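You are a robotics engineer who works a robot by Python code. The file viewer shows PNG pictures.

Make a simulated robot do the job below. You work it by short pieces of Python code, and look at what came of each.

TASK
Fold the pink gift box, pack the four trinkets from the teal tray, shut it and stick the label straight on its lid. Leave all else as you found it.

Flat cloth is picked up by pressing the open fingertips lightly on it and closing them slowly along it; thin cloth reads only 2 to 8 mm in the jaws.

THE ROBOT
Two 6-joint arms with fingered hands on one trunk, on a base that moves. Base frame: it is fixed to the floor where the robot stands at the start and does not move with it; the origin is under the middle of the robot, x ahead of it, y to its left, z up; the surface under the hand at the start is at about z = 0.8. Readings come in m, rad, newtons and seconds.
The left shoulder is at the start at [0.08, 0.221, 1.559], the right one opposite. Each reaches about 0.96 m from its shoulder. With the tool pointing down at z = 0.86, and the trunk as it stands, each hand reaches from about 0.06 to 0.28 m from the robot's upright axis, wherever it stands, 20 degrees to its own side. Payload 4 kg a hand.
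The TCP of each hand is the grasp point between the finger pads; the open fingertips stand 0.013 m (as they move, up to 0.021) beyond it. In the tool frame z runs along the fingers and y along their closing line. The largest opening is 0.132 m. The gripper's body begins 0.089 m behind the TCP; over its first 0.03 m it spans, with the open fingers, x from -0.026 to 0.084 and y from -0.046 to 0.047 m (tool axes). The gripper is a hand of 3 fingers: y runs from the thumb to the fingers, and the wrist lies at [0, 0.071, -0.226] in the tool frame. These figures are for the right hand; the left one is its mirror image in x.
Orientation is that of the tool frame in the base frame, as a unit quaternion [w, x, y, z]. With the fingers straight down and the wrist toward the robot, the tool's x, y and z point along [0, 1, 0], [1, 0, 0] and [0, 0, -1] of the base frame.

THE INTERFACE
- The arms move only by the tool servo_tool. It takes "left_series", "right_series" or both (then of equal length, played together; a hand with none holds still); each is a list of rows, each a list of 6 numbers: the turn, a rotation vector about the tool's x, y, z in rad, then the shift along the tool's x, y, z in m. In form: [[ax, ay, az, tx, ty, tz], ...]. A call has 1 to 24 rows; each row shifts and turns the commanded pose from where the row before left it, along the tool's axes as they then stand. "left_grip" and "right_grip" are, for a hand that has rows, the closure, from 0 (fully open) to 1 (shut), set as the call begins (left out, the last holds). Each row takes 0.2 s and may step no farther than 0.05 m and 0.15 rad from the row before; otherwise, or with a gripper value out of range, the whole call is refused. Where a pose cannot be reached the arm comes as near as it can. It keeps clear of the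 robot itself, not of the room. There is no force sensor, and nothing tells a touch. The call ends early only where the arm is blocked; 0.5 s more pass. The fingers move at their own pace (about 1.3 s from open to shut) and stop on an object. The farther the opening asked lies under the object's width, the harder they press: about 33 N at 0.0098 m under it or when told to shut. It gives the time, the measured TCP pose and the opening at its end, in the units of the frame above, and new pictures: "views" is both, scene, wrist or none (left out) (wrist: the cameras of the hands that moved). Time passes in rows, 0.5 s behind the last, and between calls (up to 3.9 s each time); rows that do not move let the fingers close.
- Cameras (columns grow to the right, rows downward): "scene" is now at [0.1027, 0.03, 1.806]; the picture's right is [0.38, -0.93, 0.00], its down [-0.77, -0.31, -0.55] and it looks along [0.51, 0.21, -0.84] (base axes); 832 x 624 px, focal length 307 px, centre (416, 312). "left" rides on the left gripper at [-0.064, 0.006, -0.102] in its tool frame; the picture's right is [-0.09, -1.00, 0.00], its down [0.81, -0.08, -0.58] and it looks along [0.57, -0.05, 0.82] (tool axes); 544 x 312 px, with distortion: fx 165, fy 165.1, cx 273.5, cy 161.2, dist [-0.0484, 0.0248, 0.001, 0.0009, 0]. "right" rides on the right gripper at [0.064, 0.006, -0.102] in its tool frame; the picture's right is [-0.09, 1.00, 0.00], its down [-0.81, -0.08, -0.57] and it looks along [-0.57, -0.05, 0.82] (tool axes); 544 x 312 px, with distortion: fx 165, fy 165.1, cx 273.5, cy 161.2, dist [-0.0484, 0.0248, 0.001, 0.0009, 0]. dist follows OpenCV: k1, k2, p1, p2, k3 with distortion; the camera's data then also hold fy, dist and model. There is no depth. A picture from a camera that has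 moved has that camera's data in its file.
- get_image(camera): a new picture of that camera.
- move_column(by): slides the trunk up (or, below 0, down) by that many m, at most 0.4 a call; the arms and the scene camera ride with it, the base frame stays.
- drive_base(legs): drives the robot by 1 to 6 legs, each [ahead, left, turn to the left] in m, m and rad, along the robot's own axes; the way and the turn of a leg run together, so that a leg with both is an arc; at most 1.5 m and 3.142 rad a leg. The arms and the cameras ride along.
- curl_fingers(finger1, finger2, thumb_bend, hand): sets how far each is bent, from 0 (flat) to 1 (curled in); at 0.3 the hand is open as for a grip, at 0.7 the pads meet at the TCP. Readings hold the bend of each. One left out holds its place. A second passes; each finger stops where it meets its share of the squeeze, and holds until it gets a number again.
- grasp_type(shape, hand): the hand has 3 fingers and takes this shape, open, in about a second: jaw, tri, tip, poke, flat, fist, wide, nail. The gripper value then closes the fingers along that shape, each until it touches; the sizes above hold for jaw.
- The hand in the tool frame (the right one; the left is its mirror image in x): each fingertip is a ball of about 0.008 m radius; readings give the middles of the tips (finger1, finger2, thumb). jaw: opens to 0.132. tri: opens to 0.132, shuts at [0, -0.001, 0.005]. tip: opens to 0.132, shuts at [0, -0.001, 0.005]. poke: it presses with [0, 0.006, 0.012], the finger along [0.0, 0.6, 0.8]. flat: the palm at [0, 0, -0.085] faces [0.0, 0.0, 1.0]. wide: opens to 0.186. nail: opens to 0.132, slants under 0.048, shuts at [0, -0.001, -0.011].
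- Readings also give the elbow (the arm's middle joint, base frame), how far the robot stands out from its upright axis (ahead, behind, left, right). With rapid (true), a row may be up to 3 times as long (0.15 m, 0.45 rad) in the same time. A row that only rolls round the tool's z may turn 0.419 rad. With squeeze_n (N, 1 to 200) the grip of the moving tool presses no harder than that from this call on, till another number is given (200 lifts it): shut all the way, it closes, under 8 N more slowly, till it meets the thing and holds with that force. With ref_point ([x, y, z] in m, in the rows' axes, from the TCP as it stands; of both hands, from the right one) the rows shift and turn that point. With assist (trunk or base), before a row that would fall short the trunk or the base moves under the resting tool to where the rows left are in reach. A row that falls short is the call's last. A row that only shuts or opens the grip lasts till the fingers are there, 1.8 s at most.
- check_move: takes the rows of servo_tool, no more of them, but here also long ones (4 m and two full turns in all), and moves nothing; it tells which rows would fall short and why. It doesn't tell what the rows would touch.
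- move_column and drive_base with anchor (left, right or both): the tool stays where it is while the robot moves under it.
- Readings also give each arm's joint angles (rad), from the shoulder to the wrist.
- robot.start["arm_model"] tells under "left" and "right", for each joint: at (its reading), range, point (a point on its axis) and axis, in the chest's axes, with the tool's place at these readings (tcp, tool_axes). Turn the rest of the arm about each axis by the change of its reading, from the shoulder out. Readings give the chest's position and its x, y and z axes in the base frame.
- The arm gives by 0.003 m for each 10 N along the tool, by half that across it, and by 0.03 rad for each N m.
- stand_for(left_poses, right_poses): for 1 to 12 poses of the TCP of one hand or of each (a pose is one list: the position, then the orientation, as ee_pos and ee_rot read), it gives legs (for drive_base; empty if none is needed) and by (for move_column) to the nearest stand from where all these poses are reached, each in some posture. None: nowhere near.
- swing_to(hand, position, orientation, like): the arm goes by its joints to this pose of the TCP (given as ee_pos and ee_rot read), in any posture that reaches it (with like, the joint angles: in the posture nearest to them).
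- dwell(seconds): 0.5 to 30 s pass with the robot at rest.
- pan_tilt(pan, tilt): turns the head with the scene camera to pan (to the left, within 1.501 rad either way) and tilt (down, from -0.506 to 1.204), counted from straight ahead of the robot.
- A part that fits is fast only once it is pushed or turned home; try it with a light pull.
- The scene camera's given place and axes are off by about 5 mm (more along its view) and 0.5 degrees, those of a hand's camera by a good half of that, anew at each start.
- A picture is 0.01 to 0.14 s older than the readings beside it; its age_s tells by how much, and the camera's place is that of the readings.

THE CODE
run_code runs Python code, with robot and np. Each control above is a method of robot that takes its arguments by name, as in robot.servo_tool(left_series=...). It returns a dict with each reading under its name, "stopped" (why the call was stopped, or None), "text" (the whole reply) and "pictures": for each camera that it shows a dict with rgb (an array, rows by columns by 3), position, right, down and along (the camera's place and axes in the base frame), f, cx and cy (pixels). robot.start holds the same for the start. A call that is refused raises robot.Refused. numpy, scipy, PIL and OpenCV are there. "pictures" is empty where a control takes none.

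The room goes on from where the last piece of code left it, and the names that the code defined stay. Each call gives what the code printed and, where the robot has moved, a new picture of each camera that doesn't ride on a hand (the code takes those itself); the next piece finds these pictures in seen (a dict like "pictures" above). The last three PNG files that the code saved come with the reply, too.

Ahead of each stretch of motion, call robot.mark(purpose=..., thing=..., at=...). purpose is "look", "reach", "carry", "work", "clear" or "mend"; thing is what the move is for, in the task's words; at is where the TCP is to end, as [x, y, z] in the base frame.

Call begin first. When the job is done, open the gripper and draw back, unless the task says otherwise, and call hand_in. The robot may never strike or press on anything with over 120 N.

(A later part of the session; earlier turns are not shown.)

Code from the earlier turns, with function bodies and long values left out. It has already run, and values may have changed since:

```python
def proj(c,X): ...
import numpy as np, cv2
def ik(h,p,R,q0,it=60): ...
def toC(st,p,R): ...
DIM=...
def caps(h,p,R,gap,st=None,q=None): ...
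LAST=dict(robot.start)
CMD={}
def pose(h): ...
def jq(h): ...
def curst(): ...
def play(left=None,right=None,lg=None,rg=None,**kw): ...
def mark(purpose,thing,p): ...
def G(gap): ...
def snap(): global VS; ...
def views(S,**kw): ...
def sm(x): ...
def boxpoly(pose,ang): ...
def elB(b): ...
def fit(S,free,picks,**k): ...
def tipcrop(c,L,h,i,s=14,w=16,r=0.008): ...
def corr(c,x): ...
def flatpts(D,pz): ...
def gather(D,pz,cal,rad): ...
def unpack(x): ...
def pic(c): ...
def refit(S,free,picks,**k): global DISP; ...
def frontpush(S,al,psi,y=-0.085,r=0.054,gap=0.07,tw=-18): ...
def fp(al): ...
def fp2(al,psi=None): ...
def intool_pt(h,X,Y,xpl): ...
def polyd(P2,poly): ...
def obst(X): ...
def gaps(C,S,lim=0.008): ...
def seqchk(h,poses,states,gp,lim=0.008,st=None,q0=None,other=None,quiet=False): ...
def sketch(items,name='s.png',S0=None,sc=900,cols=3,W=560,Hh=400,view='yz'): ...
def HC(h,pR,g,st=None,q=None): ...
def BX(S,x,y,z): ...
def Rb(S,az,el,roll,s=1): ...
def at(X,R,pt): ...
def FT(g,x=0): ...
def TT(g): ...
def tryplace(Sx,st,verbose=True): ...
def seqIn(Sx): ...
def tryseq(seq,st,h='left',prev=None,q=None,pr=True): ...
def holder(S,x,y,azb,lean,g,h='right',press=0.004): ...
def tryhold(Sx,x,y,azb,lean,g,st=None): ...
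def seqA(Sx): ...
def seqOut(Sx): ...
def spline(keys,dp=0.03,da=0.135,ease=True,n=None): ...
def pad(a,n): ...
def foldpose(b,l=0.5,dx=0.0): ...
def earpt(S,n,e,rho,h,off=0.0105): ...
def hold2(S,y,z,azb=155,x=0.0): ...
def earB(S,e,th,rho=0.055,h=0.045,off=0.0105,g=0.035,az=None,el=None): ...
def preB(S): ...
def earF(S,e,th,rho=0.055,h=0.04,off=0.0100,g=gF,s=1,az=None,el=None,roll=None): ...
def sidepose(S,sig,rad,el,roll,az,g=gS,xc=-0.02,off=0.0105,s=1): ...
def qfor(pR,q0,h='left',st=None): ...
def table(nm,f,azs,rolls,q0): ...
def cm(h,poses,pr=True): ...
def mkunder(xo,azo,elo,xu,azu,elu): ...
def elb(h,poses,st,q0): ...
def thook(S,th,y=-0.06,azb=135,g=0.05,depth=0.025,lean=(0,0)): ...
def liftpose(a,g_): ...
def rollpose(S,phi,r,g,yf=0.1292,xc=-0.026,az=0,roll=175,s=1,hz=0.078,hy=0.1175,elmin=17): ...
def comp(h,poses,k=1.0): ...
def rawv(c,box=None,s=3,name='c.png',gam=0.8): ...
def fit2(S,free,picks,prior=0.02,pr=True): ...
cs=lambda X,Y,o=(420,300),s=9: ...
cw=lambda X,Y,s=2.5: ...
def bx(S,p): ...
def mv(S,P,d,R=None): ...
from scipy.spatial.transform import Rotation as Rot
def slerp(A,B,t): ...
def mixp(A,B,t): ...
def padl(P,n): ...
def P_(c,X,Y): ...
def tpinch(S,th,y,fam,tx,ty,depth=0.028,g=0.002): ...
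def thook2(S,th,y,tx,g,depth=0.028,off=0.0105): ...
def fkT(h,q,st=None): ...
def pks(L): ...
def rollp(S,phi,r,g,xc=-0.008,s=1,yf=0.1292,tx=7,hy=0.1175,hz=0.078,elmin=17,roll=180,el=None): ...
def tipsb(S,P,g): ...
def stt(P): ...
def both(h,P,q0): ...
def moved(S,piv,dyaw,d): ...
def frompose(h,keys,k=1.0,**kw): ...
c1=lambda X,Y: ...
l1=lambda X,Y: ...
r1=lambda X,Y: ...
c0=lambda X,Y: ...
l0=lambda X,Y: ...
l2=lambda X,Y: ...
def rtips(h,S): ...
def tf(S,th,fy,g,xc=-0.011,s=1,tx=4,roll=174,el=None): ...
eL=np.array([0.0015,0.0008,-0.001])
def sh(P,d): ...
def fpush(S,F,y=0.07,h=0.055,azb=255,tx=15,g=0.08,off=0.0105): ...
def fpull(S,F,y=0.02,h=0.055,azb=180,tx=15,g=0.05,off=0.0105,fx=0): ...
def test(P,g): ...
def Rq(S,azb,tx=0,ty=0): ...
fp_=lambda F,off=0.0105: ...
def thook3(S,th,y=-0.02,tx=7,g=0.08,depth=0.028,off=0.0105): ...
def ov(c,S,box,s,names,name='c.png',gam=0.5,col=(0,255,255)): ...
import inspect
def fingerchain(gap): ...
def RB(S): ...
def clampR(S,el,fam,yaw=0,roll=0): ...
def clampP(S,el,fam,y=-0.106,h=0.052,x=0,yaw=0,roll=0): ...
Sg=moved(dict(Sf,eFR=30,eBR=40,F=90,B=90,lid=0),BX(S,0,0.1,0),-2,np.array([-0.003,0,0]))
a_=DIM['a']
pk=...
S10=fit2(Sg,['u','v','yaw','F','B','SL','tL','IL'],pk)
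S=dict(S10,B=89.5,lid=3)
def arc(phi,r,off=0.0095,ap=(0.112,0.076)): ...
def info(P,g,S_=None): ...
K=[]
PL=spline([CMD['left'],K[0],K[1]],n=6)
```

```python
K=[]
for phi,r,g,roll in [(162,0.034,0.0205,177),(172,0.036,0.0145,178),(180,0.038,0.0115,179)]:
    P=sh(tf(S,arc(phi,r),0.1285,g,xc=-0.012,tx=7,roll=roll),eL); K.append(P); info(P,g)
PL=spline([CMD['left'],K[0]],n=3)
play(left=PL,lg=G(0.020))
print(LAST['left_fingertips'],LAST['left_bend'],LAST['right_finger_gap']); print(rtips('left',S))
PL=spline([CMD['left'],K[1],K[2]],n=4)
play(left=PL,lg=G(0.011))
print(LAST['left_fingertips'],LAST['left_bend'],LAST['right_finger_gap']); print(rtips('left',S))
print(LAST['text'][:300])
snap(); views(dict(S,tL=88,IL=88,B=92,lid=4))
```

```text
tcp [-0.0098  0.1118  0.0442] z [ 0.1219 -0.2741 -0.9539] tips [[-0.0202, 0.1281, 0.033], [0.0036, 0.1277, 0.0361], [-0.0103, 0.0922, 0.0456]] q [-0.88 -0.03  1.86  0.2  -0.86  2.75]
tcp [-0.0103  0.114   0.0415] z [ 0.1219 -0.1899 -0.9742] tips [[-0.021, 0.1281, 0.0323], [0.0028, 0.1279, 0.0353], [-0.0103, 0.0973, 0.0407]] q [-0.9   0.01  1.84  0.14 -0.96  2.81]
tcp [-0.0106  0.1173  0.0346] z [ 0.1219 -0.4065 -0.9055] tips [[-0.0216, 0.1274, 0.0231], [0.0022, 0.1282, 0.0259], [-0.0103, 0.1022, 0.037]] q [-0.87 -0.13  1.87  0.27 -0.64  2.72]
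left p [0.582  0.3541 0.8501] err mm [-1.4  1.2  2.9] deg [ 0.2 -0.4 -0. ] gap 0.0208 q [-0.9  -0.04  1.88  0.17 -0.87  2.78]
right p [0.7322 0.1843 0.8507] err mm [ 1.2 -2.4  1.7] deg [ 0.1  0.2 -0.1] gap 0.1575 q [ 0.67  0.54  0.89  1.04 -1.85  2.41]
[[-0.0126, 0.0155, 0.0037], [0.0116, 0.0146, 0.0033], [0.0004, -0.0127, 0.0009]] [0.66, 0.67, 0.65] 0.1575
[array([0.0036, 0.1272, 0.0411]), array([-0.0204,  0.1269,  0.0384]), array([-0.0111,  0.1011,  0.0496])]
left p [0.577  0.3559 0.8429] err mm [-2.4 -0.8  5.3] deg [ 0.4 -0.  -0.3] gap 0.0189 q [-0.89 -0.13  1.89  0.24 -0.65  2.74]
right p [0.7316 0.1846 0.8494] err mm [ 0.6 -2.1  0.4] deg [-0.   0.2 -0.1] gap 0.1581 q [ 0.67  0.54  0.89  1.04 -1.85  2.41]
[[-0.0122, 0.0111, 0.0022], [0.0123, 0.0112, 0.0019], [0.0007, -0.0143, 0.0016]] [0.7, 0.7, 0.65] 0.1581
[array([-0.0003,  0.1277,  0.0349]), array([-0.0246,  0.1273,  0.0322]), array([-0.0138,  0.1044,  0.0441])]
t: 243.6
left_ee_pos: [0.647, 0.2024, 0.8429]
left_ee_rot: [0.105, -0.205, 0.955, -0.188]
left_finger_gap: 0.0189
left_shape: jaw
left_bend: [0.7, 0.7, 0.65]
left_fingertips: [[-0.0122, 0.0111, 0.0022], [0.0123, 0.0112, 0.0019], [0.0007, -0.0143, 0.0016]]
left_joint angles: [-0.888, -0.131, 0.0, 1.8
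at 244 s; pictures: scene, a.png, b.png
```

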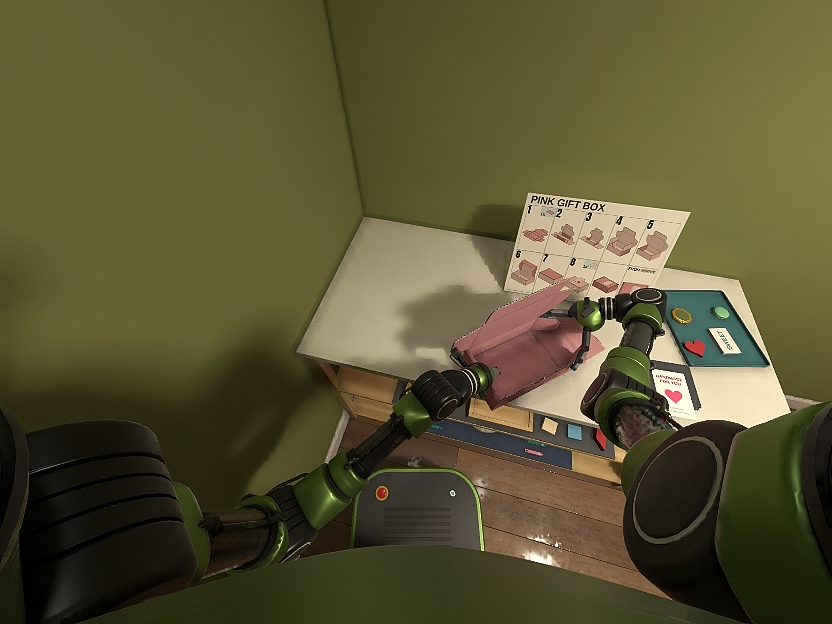

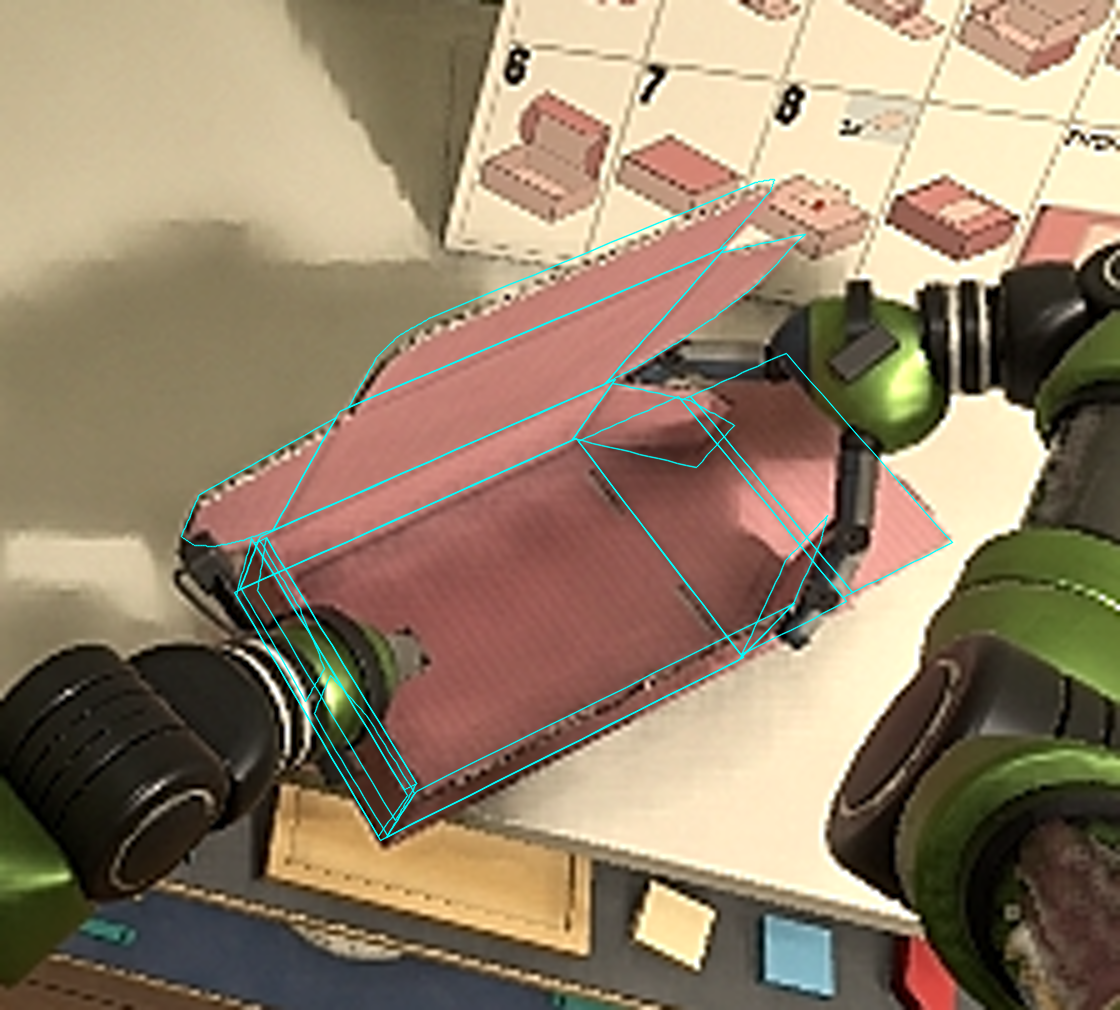

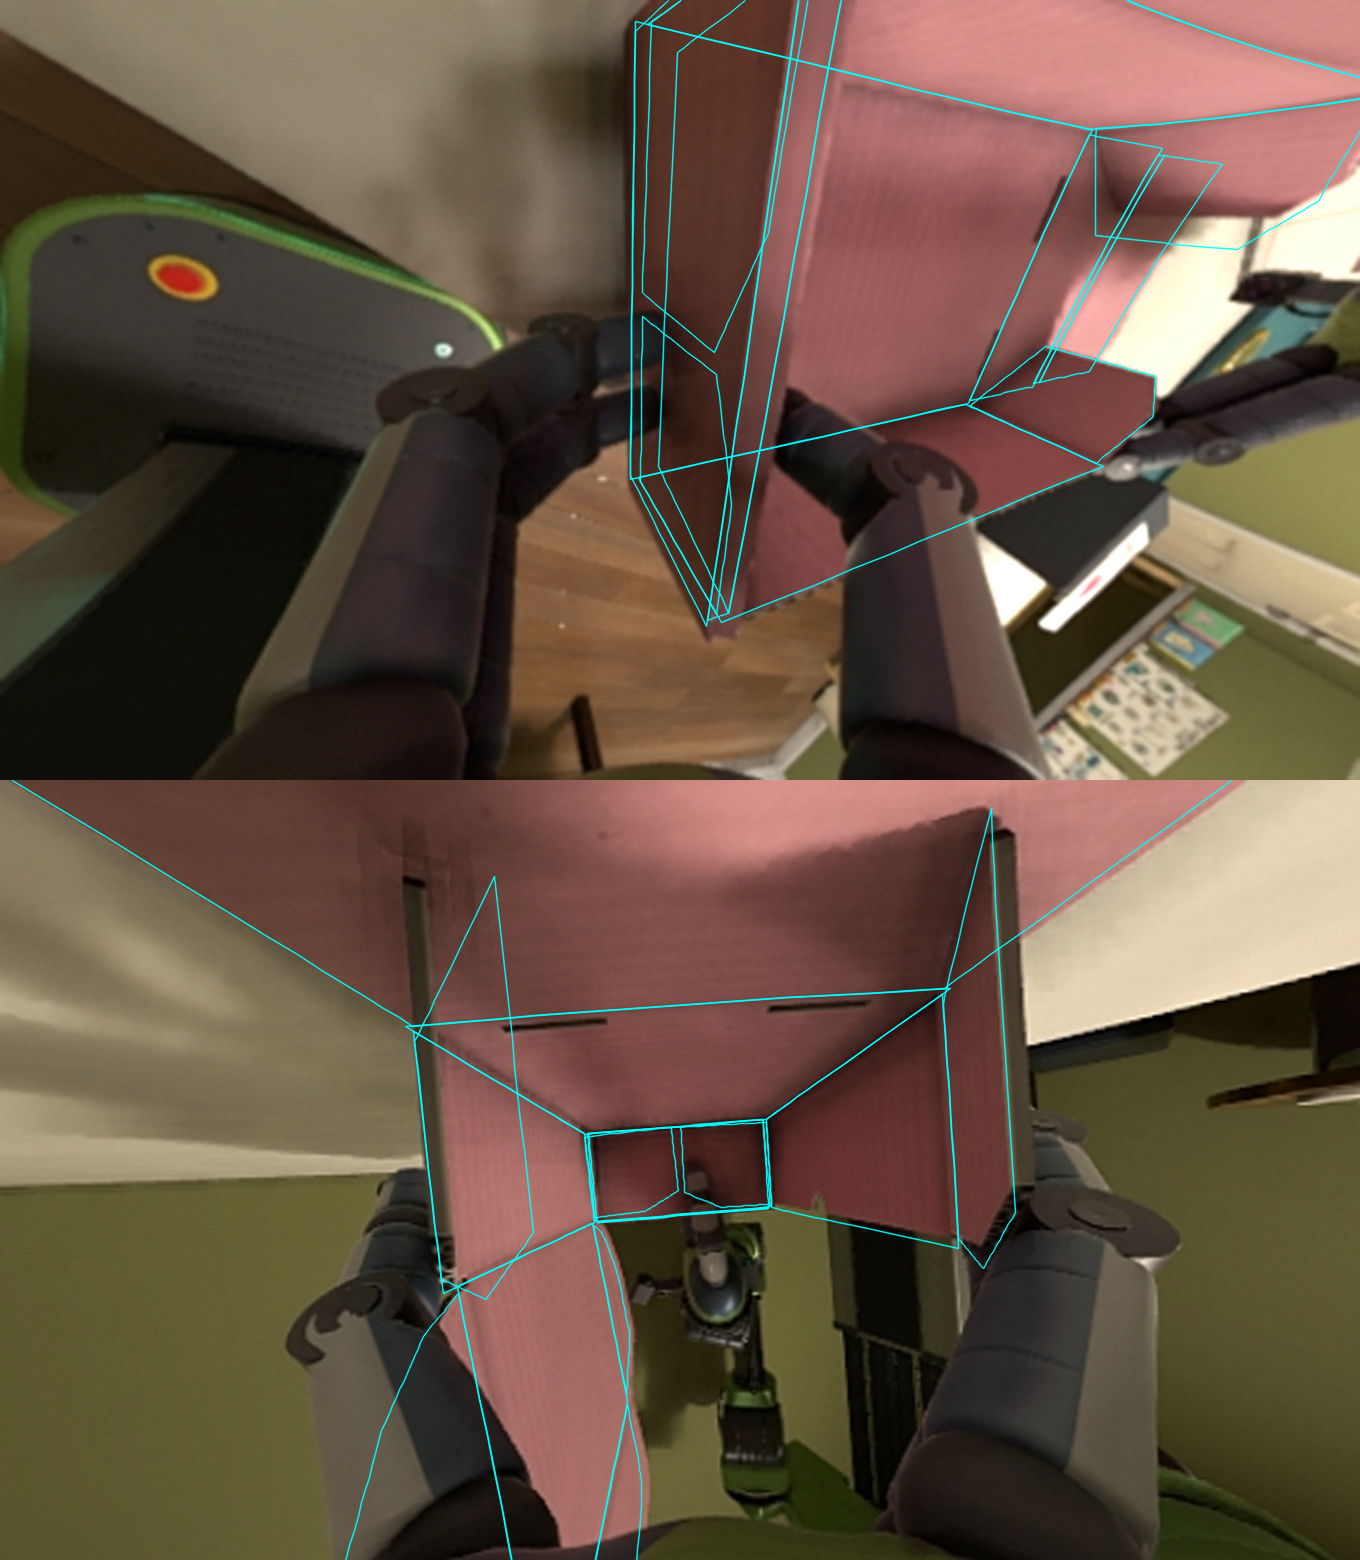

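```python
print(LAST['text']); print(LAST['stopped'])
rawv('right',(215,120,335,200),12,'d.png',0.55)
rawv('left',(220,0,400,280),5,'c.png',0.7)
```

```text
t: 243.6
left_ee_pos: [0.647, 0.2024, 0.8429]
left_ee_rot: [0.105, -0.205, 0.955, -0.188]
left_finger_gap: 0.0189
left_shape: jaw
left_bend: [0.7, 0.7, 0.65]
left_fingertips: [[-0.0122, 0.0111, 0.0022], [0.0123, 0.0112, 0.0019], [0.0007, -0.0143, 0.0016]]
left_joint angles: [-0.888, -0.131, 0.0, 1.888, 0.237, -0.654, 2.745]
left_elbow: [0.3443, 0.602, 0.9944]
right_ee_pos: [0.7545, -0.0018, 0.8494]
right_ee_rot: [-0.234, 0.763, -0.451, -0.399]
right_finger_gap: 0.1581
right_shape: wide
right_bend: [0.24, 0.2, 0.32]
right_fingertips: [[0.012, 0.0805, 0.0008], [-0.0113, 0.0845, -0.0018], [0.0, -0.0863, -0.0032]]
right_joint angles: [0.667, 0.536, 0.0, 0.89, 1.042, -1.847, 2.41]
right_elbow: [0.5209, 0.0118, 1.0673]
left joints allow a turn about the tool's z of: [2.269, 0.0]
trunk travel left (down, up): [-0.623, 0.217]
robot x, y, heading: [0.2701, 0.3767, -0.011]
stands out: [0.59, 0.29, 0.32, 0.627]
chest position: [0.2717, 0.3726, 1.3708]
chest axes: [[0.9999, -0.0113, -0.0012], [0.0113, 0.9999, 0.0009], [0.0012, -0.0009, 1.0]]
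head pan, tilt: [0.0, 1.002]
None
at 244 s; pictures: d.png, c.png
```

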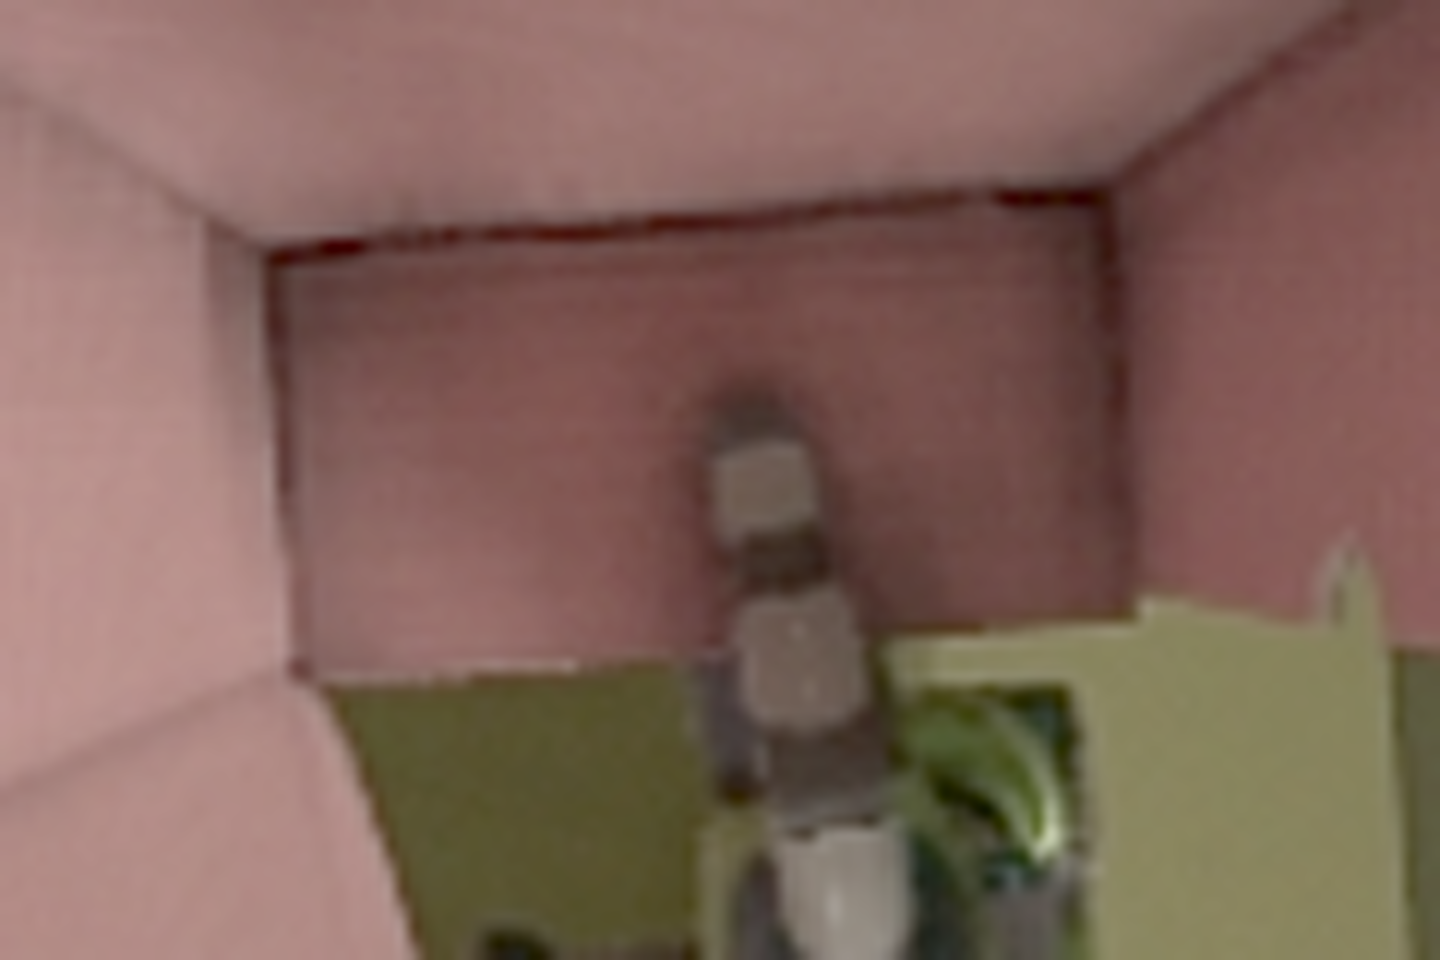

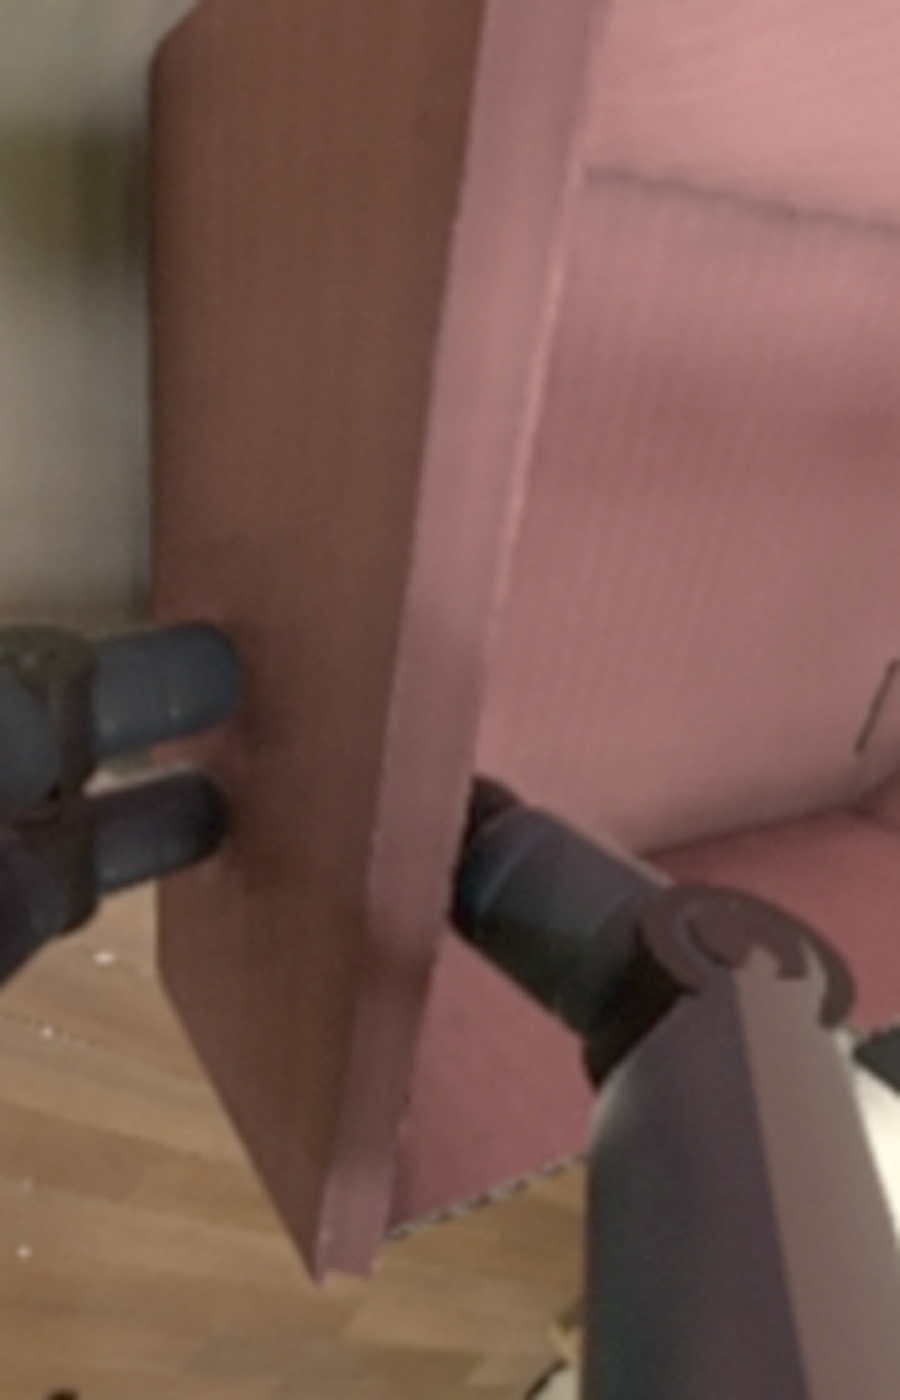

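```python
Pn=CMD['left']
piv=BX(S,-0.012,0.1275,0.031)
def rotabout(P,piv,axis,deg):
    Rr=Rot.from_rotvec(np.radians(deg)*axis).as_matrix()
    return (piv+Rr@(P[0]-piv),Rr@P[1])
ax=RB(S)[:,0]
for d in (18,-18): info(rotabout(Pn,piv,ax,d),0.009)
Pe=sh(rotabout(Pn,piv,ax,18),np.array([0,0,0.002]))
PL=spline([Pn,Pe],n=5)
seqchk('left',PL,[dict(S,tL=90,IL=90,B=92,lid=5)]*5,[0.009]*5,lim=0.008)
cm('left',PL)
```

```text
tcp [-0.0106  0.1167  0.0313] z [ 0.1219 -0.1068 -0.9868] tips [[-0.0216, 0.1286, 0.0235], [0.0022, 0.1285, 0.0265], [-0.0103, 0.1028, 0.0288]] q [-0.91  0.04  1.79  0.1  -1.02  2.84]
tcp [-0.0106  0.1189  0.0376] z [ 0.1219 -0.6664 -0.7355] tips [[-0.0216, 0.124, 0.0243], [0.0022, 0.1257, 0.0268], [-0.0103, 0.1062, 0.0437]] q [-0.83 -0.25  1.81  1.06 -0.26  1.97]
left 5 rows; ikerr 0.0000 margin [0.96 1.04 0.7  2.63 0.98 0.16] max step 0.10 other (9,) q end [-0.91  0.04  1.8   0.1  -1.03  2.84]
    ('f12', 'eFL') rows 0-4 min 2.8 mm at 0
    ('f12', 'eBL') rows 0-4 min 1.3 mm at 0
    ('f12', 'SL') rows 0-4 min -2.7 mm at 0
    ('f12', 'IL') rows 0-1 min 7.3 mm at 0
    ('f22', 'eFL') rows 0-4 min 0.6 mm at 0
    ('f22', 'SL') rows 0-4 min -3.4 mm at 0
    ('f22', 'IL') rows 0-2 min 6.6 mm at 0
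    ('th1', 'eFL') rows 0-0 min 7.6 mm at 0
    ('th1', 'tL') rows 0-1 min 4.4 mm at 0
    ('th1', 'IL') rows 0-2 min 1.6 mm at 0
    ('th2', 'eFL') rows 0-4 min 3.4 mm at 0
    ('th2', 'SL') rows 0-4 min 7.4 mm at 4
    ('th2', 'IL') rows 0-4 min -2.6 mm at 4
    ('cam', 'dL') rows 0-4 min 2.2 mm at 4
   CM: every row is in reach
at 244 s; pictures: scene
```

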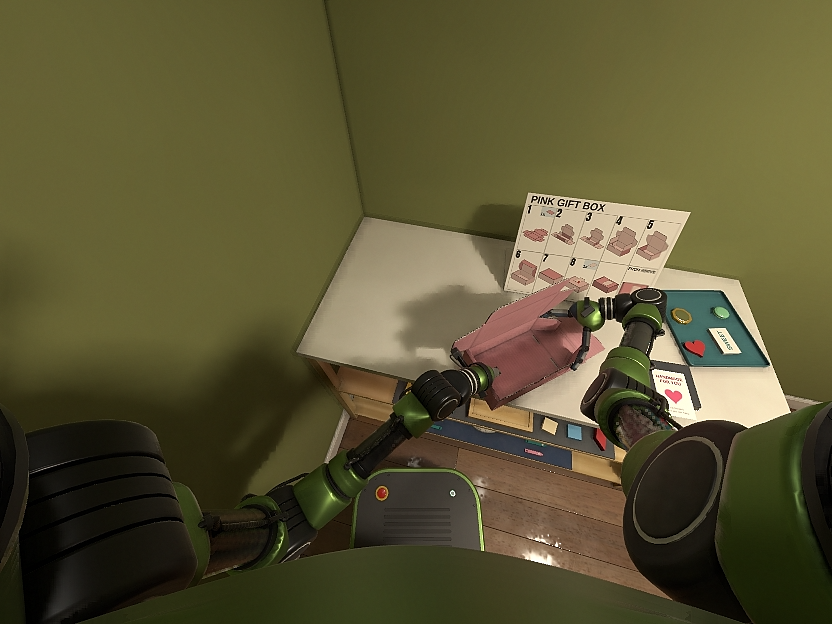

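```python
Pe=sh(rotabout(Pn,piv,ax,18),np.array([0,0,0.003]))
PL=spline([Pn,Pe],n=6)
mark('work','pink gift box',PL[-1][0])
play(left=PL,lg=1.0)
print(LAST['left_fingertips'],LAST['left_bend'],LAST['right_finger_gap']); print(rtips('left',S))
print([l for l in LAST['text'].split('\n') if not any(l.startswith(k) for k in ['left','right','chest','head','trunk','robot','stands'])])
snap(); rawv('right',(215,120,335,200),12,'d.png',0.55)
rawv('left',(200,0,380,280),5,'c.png',0.7)
```

```text
left p [0.5791 0.3538 0.8427] err mm [-0.7 -2.5  5.4] deg [ 0.  -0.5 -0.1] gap 0.0182 q [-0.93  0.04  1.82  0.08 -1.04  2.86]
right p [0.7318 0.1847 0.8511] err mm [ 0.8 -2.   2.1] deg [-0.1  0.2  0.1] gap 0.1561 q [ 0.66  0.54  0.9   1.04 -1.85  2.41]
[[-0.0118, 0.0119, 0.0025], [0.0118, 0.0123, 0.0027], [0.0002, -0.0101, 0.0001]] [0.68, 0.69, 0.66] 0.1561
[array([-0.0004,  0.1266,  0.0375]), array([-0.0237,  0.1271,  0.0342]), array([-0.013 ,  0.1051,  0.0407])]
['t: 245.5']
at 246 s; pictures: scene, d.png, c.png
```

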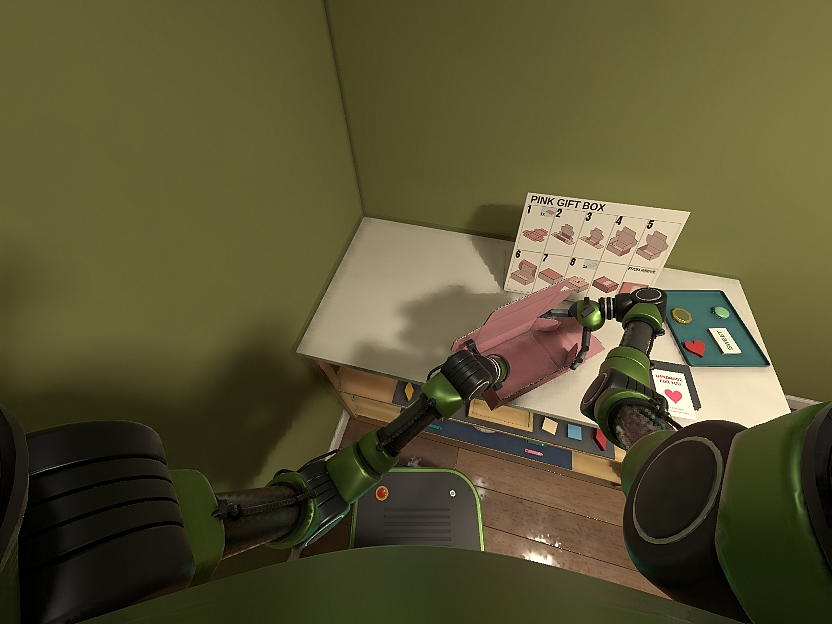

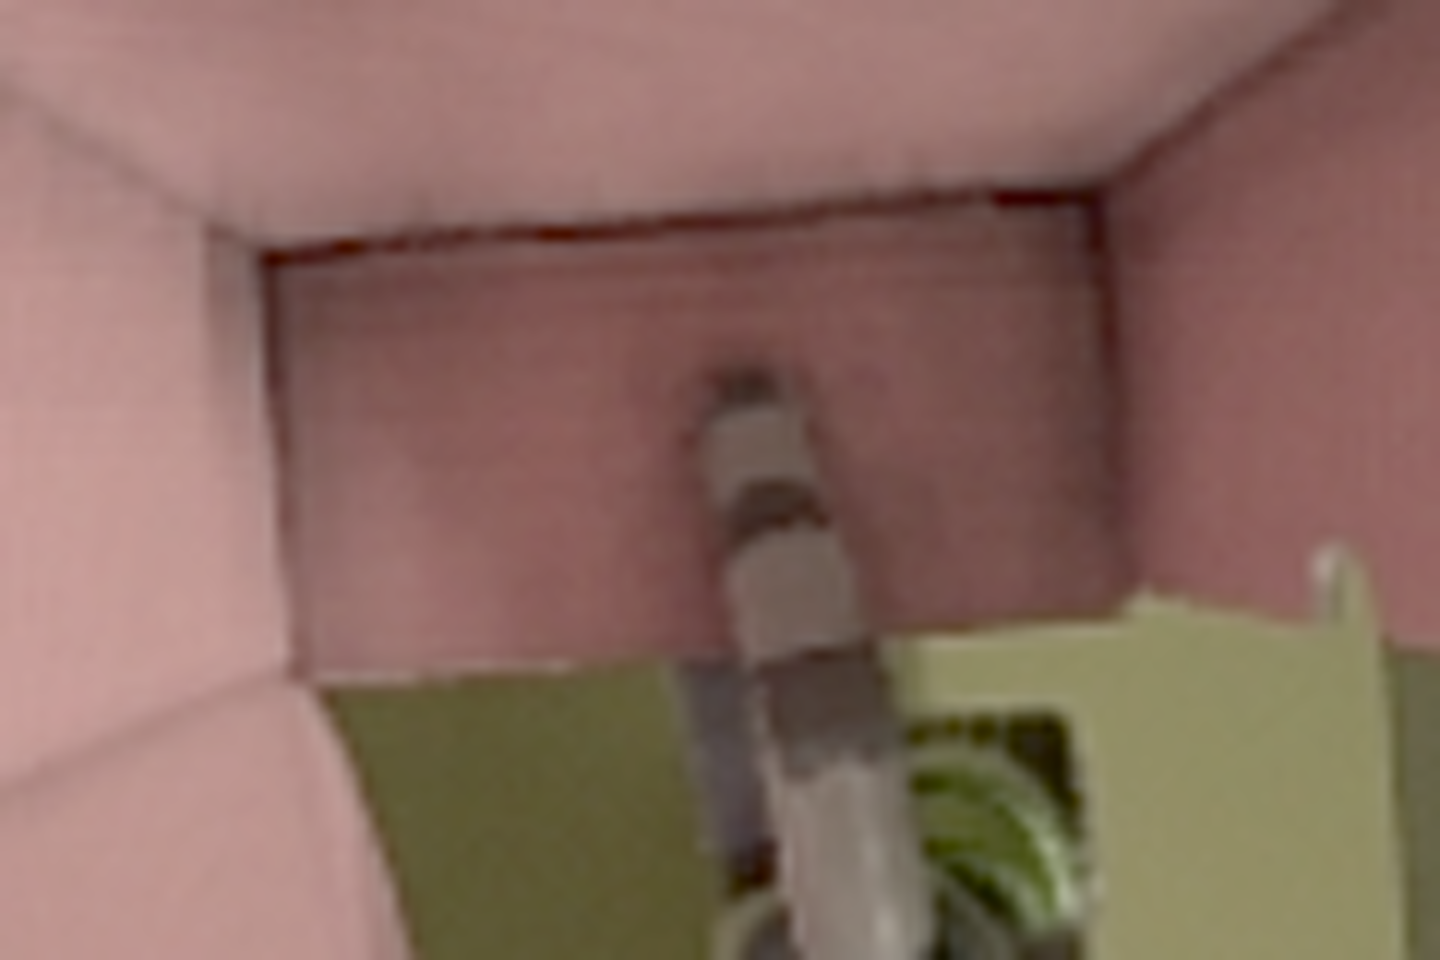

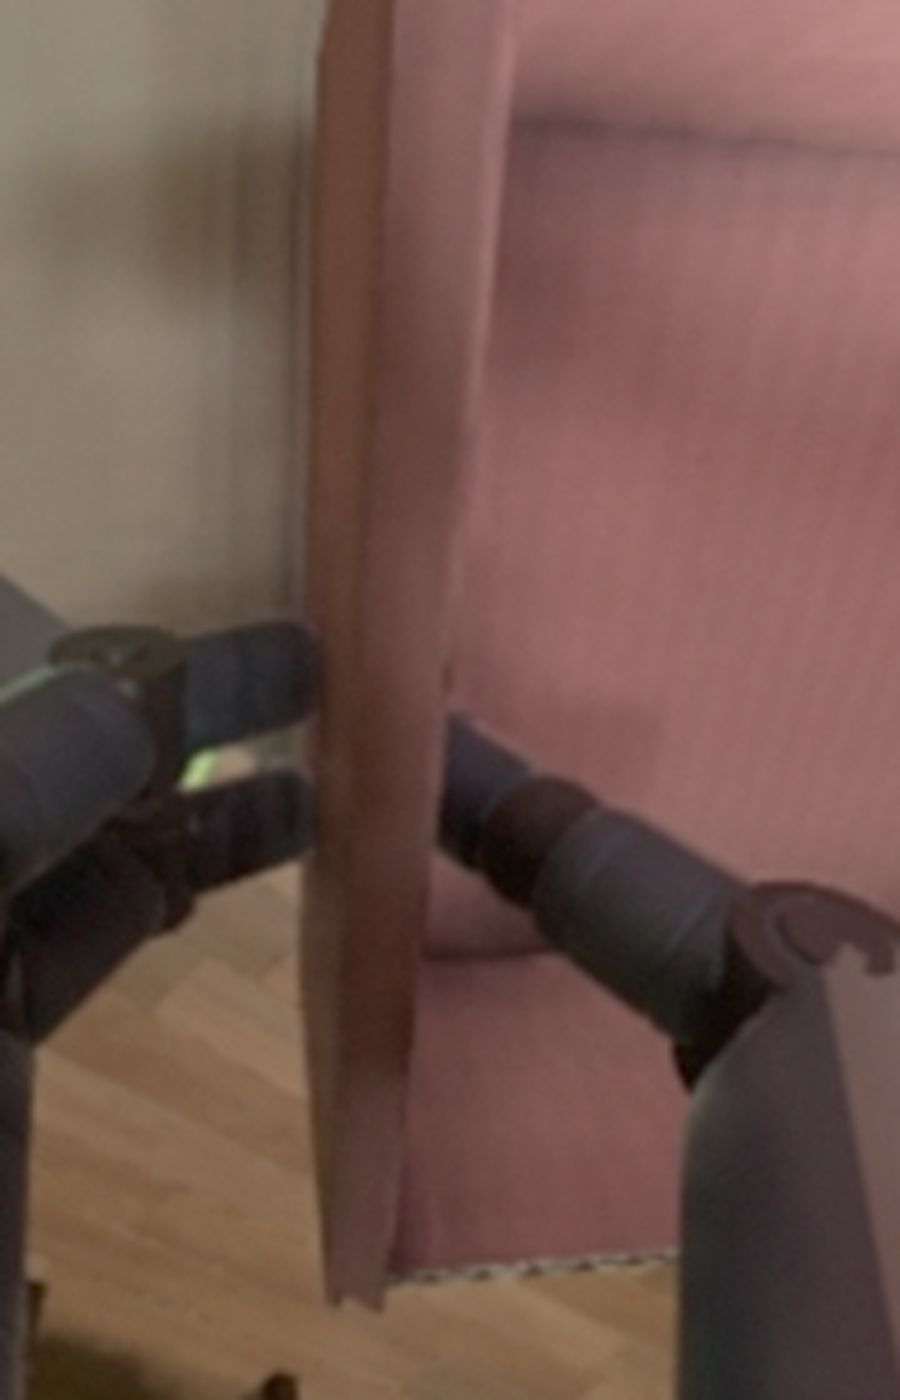

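```python
c=VS['right']; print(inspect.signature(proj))
im=c['rgb'].astype(float)
np.set_printoptions(linewidth=220)
for x in (242,250,262,268,296,303):
    print(x,np.round(im[132:182,x,0]).astype(int).tolist())
for z in (0,0.003,0.075,0.078,0.081):
    print(z,[np.round(proj(c,BX(S,x,0.109,z)),1).tolist() for x in (0.065,0,-0.065)])
```

```text
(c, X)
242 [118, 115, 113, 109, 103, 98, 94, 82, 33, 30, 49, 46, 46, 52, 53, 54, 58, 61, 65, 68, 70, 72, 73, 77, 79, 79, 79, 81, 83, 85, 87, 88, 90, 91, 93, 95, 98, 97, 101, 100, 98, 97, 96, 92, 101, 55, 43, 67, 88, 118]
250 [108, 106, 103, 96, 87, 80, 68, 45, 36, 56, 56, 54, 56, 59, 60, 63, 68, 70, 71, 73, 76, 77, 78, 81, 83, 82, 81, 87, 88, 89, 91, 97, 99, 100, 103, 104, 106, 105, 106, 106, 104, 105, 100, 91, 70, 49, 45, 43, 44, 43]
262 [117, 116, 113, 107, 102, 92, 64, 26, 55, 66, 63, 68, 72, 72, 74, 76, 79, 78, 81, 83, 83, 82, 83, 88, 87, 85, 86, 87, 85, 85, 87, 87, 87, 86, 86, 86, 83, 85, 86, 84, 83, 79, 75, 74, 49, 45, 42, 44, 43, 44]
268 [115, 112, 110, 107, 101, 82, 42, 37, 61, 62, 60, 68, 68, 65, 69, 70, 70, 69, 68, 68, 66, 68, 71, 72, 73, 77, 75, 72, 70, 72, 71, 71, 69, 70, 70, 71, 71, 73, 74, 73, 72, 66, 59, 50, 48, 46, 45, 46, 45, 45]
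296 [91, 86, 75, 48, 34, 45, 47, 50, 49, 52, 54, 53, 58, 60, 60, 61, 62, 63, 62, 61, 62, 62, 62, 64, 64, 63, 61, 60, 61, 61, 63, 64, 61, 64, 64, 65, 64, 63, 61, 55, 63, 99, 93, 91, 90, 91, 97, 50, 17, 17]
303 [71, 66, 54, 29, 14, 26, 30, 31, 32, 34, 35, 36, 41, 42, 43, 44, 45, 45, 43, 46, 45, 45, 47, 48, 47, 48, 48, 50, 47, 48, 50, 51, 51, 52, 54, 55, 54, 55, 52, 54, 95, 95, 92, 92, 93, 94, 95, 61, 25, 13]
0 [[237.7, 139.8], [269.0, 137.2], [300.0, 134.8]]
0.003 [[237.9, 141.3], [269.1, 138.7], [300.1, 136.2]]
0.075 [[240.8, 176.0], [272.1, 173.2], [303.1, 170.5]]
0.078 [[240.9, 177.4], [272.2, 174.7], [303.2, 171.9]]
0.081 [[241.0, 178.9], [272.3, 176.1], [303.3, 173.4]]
at 246 s; pictures: none, as the robot has not moved
```

```python
PL=spline([CMD['left'],sh(mv(S,CMD['left'],np.array([0,-0.002,0.018])),np.zeros(3))],n=3)
mark('clear','pink gift box',PL[-1][0])
play(left=PL,lg=G(0.045))
print(rtips('left',S))
snap(); rawv('right',(215,120,335,200),10,'d.png',0.55)
rawv('left',(200,0,380,280),4,'c.png',0.7)
```

```text
left p [0.5797 0.3532 0.8546] err mm [-1.3 -1.5 -0.7] deg [ 0.2 -0.3 -0.2] gap 0.0504 q [-0.93  0.05  1.84  0.07 -1.08  2.87]
right p [0.7308 0.1864 0.8501] err mm [-0.2 -0.3  1.1] deg [-0.1  0.3  0.1] gap 0.1553 q [ 0.66  0.53  0.9   1.04 -1.85  2.42]
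[array([0.0008, 0.1436, 0.0446]), array([-0.0229,  0.1438,  0.0422]), array([-0.0132,  0.078 ,  0.0518])]
at 247 s; pictures: scene, d.png, c.png
```

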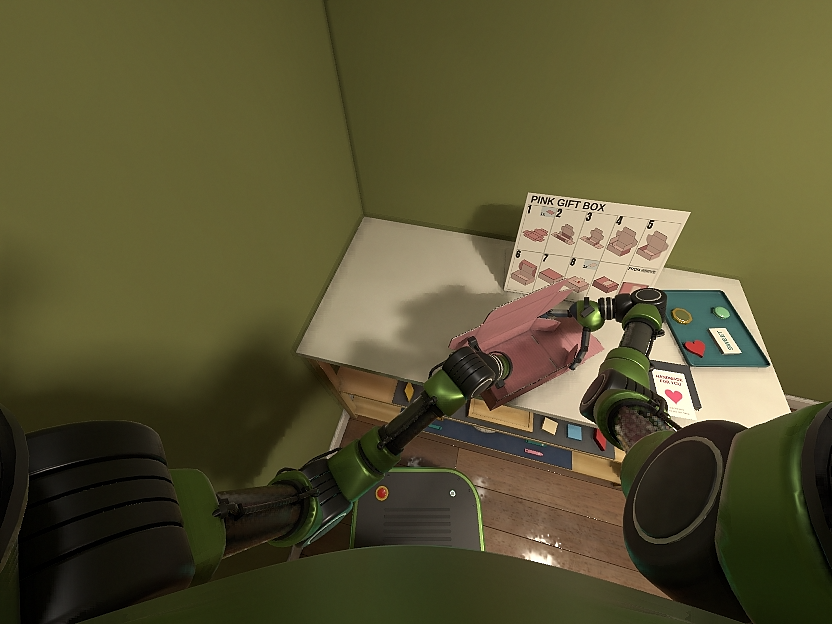

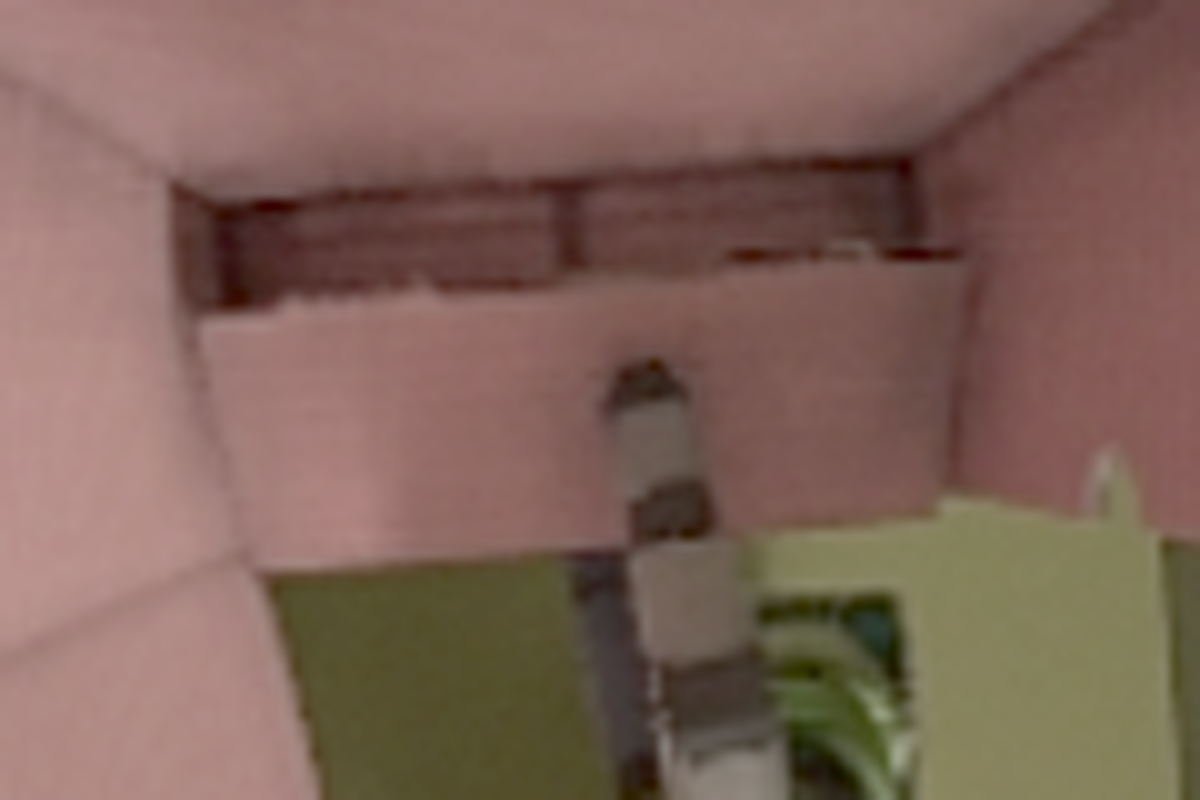

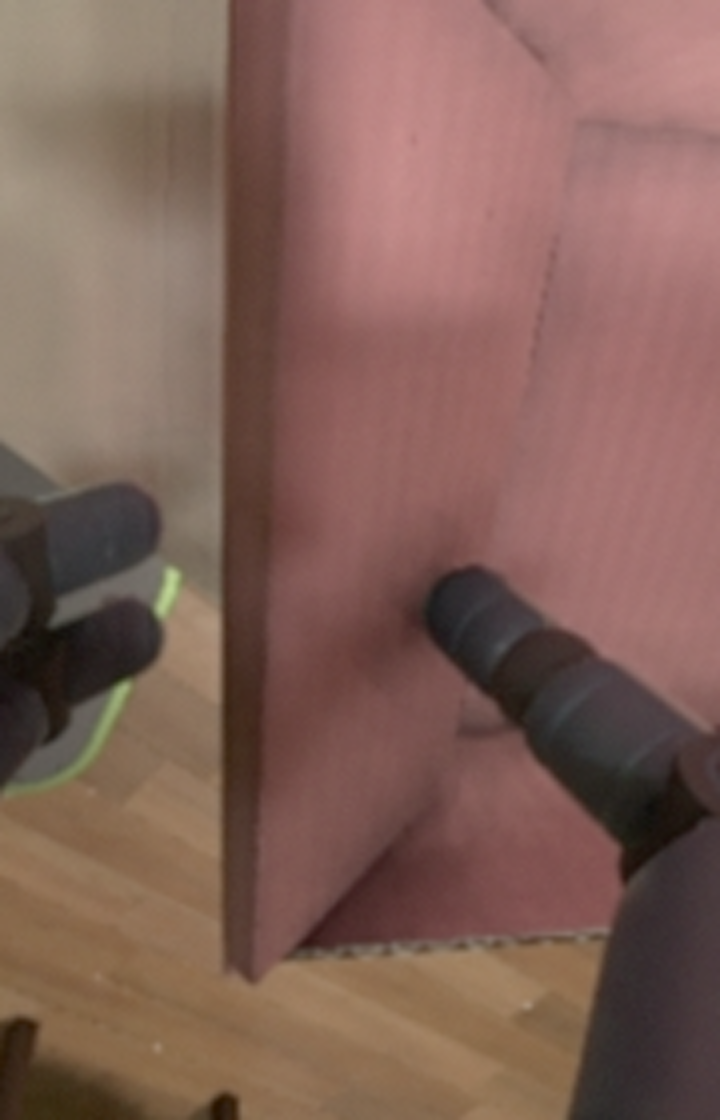

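```python
Sd=dict(S,tL=80,IL=100,B=92,lid=5)
def wallpinch(S,x,z,tx,el=90,s=1,yc=0.1150,fo=True):
    # closing line across the side wall; fo: fingers outside; tx: rear leans to the front; el<90: rear leans outward
    y=np.array([0,s*(1 if fo else -1),0.]); zz=np.array([0,0,-1.]); R=np.stack([np.cross(y,zz),y,zz],1)
    R=Rot.from_euler('y',-tx,degrees=True).as_matrix()@Rot.from_euler('x',-s*(90-el),degrees=True).as_matrix()@R
    R=RB(S)@R
    return (BX(S,x,s*yc,z)-R[:,2]*0.004,R)
for tx in (7,20,30,38,45):
  for el in (90,80):
    P=wallpinch(S,0.03,0.02,tx,el); print(tx,el,end=' '); info(P,0.008)
    print('     ',[(k,round(v*1000,1)) for k,v in gaps(caps('left',*P,0.008),Sd,0.008).items() if k[0] not in('f12','f22','th2')])
```

```text
7 90 tcp [0.0295 0.115  0.024 ] z [ 0.1219 -0.     -0.9925] tips [[0.0182, 0.127, 0.0175], [0.042, 0.127, 0.0205], [0.03, 0.102, 0.02]] q [-0.84  0.13  1.69  0.12 -1.12  2.78]
      [(('cam', 'lid'), np.float64(-5.3)), (('cam', 'dL'), np.float64(-19.0))]
7 80 tcp [0.0295 0.1157 0.0239] z [ 0.12   -0.1736 -0.9775] tips [[0.0185, 0.1266, 0.0155], [0.0423, 0.1266, 0.0184], [0.0297, 0.1022, 0.0222]] q [-0.8   0.03  1.76  0.23 -0.94  2.7 ]
      [(('cam', 'dL'), np.float64(-19.0))]
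20 90 tcp [0.0286 0.115  0.0238] z [ 0.342  -0.     -0.9397] tips [[0.0191, 0.127, 0.015], [0.0416, 0.127, 0.0232], [0.03, 0.102, 0.02]] q [-0.95  0.1   1.7  -0.16 -1.04  2.86]
      [(('cam', 'lid'), np.float64(-2.1)), (('cam', 'dL'), np.float64(-9.3))]
20 80 tcp [0.0287 0.1157 0.0237] z [ 0.3368 -0.1736 -0.9254] tips [[0.0198, 0.1266, 0.013], [0.0423, 0.1266, 0.0212], [0.0292, 0.1022, 0.0221]] q [-0.92 -0.    1.77 -0.06 -0.84  2.78]
      [(('cam', 'dL'), np.float64(-10.2))]
30 90 tcp [0.028  0.115  0.0235] z [ 0.5   -0.    -0.866] tips [[0.0201, 0.127, 0.0131], [0.0409, 0.127, 0.0251], [0.03, 0.102, 0.02]] q [-1.04  0.08  1.67 -0.39 -0.99  2.94]
      []
30 80 tcp [0.028  0.1157 0.0234] z [ 0.4924 -0.1736 -0.8529] tips [[0.0211, 0.1266, 0.0113], [0.0419, 0.1266, 0.0233], [0.0289, 0.1022, 0.022]] q [-1.01 -0.02  1.74 -0.31 -0.78  2.88]
      [(('th1', 'IL'), np.float64(8.0))]
38 90 tcp [0.0275 0.115  0.0232] z [ 0.6157  0.     -0.788 ] tips [[0.0212, 0.127, 0.0118], [0.0401, 0.127, 0.0266], [0.03, 0.102, 0.02]] q [-1.1   0.07  1.62 -0.58 -0.95  3.02]
      [(('palm', 'tL'), np.float64(5.2)), (('body', 'tL'), np.float64(4.4)), (('body', 'IL'), np.float64(7.4))]
38 80 tcp [0.0276 0.1157 0.0231] z [ 0.6063 -0.1736 -0.776 ] tips [[0.0224, 0.1266, 0.0102], [0.0413, 0.1266, 0.025], [0.0286, 0.1022, 0.0218]] q [-1.07 -0.03  1.7  -0.53 -0.75  2.98]
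      [(('th0', 'IL'), np.float64(6.0)), (('th1', 'IL'), np.float64(8.0)), (('palm', 'tL'), np.float64(6.5)), (('body', 'tL'), np.float64(7.5))]
45 90 tcp [0.0272 0.115  0.0228] z [ 0.7071 -0.     -0.7071] tips [[0.0222, 0.127, 0.0108], [0.0392, 0.127, 0.0278], [0.03, 0.102, 0.02]] q [-1.16  0.07  1.57 -0.76 -0.94  3.1 ]
      [(('palm', 'eFL'), np.float64(3.1)), (('palm', 'SL'), np.float64(0.0)), (('palm', 'tL'), np.float64(-4.2)), (('palm', 'IL'), np.float64(-1.3)), (('body', 'F'), np.float64(0.4)), (('body', 'eFL'), np.float64(1.1)), (('body', 'SL'), np.float64(-1.5)), (('body', 'tL'), np.float64(-6.0)), (('body', 'IL'), np.float64(-3.0))]
45 80 tcp [0.0272 0.1157 0.0228] z [ 0.6964 -0.1736 -0.6964] tips [[0.0237, 0.1266, 0.0093], [0.0407, 0.1266, 0.0263], [0.0284, 0.1022, 0.0216]] q [-1.13 -0.03  1.65 -0.73 -0.73  3.08]
      [(('th0', 'tL'), np.float64(4.8)), (('th0', 'IL'), np.float64(3.0)), (('th1', 'IL'), np.float64(7.9)), (('palm', 'eFL'), np.float64(3.8)), (('palm', 'SL'), np.float64(0.2)), (('palm', 'tL'), np.float64(-2.9)), (('palm', 'IL'), np.float64(0.1)), (('body', 'F'), np.float64(5.8)), (('body', 'eFL'), np.float64(4.4)), (('body', 'SL'), np.float64(-0.2)), (('body', 'tL'), np.float64(-1.8)), (('body', 'IL'), np.float64(3.5))]
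at 247 s; pictures: none, as the robot has not moved
```

```python
Pp=sh(wallpinch(S,-0.022,0.036,8,73,yc=0.1155),eL); info(Pp,0.008)
PL=padl(spline([CMD['left'],Pp],n=5),6)
cm('left',PL)
mark('mend','pink gift box',PL[-1][0])
play(left=PL,lg=1.0,squeeze_n=14)
print(LAST['left_fingertips'],LAST['left_bend'],LAST['right_finger_gap']); print(rtips('left',S)); print(rtips('right',S))
print([l for l in LAST['text'].split('\n') if not any(l.startswith(k) for k in ['left','right','chest','head','trunk','robot','stands'])])
snap(); rawv('right',(215,120,335,200),10,'d.png',0.55)
rawv('left',(200,0,420,280),4,'c.png',0.7)
```

```text
tcp [-0.0209  0.1164  0.0388] z [ 0.1331 -0.2924 -0.947 ] tips [[-0.0316, 0.1264, 0.0289], [-0.0078, 0.1264, 0.0322], [-0.0209, 0.1028, 0.0388]] q [-0.92 -0.07  1.87  0.15 -0.81  2.8 ]
   CM: every row is in reach
left p [0.5695 0.3508 0.8406] err mm [-2.4  1.2 -1.2] deg [ 0.1  0.1 -0.1] gap 0.0284 q [-0.94 -0.08  1.88  0.13 -0.81  2.82]
right p [0.732  0.1851 0.8498] err mm [ 1.  -1.5  0.8] deg [-0.1  0.1 -0.2] gap 0.1509 q [ 0.67  0.53  0.9   1.04 -1.85  2.41]
[[-0.0122, 0.0143, 0.0038], [0.012, 0.0138, 0.0037], [0.0003, -0.0239, 0.0016]] [0.67, 0.68, 0.58] 0.1509
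[array([-0.0088,  0.1313,  0.0316]), array([-0.0328,  0.1309,  0.0284]), array([-0.0231,  0.0954,  0.0429])]
[array([-0.0772, -0.1254,  0.0362]), array([-0.0822, -0.1127,  0.0572]), array([ 0.0865, -0.1067,  0.048 ])]
['t: 248.9']
at 250 s; pictures: scene, d.png, c.png
```

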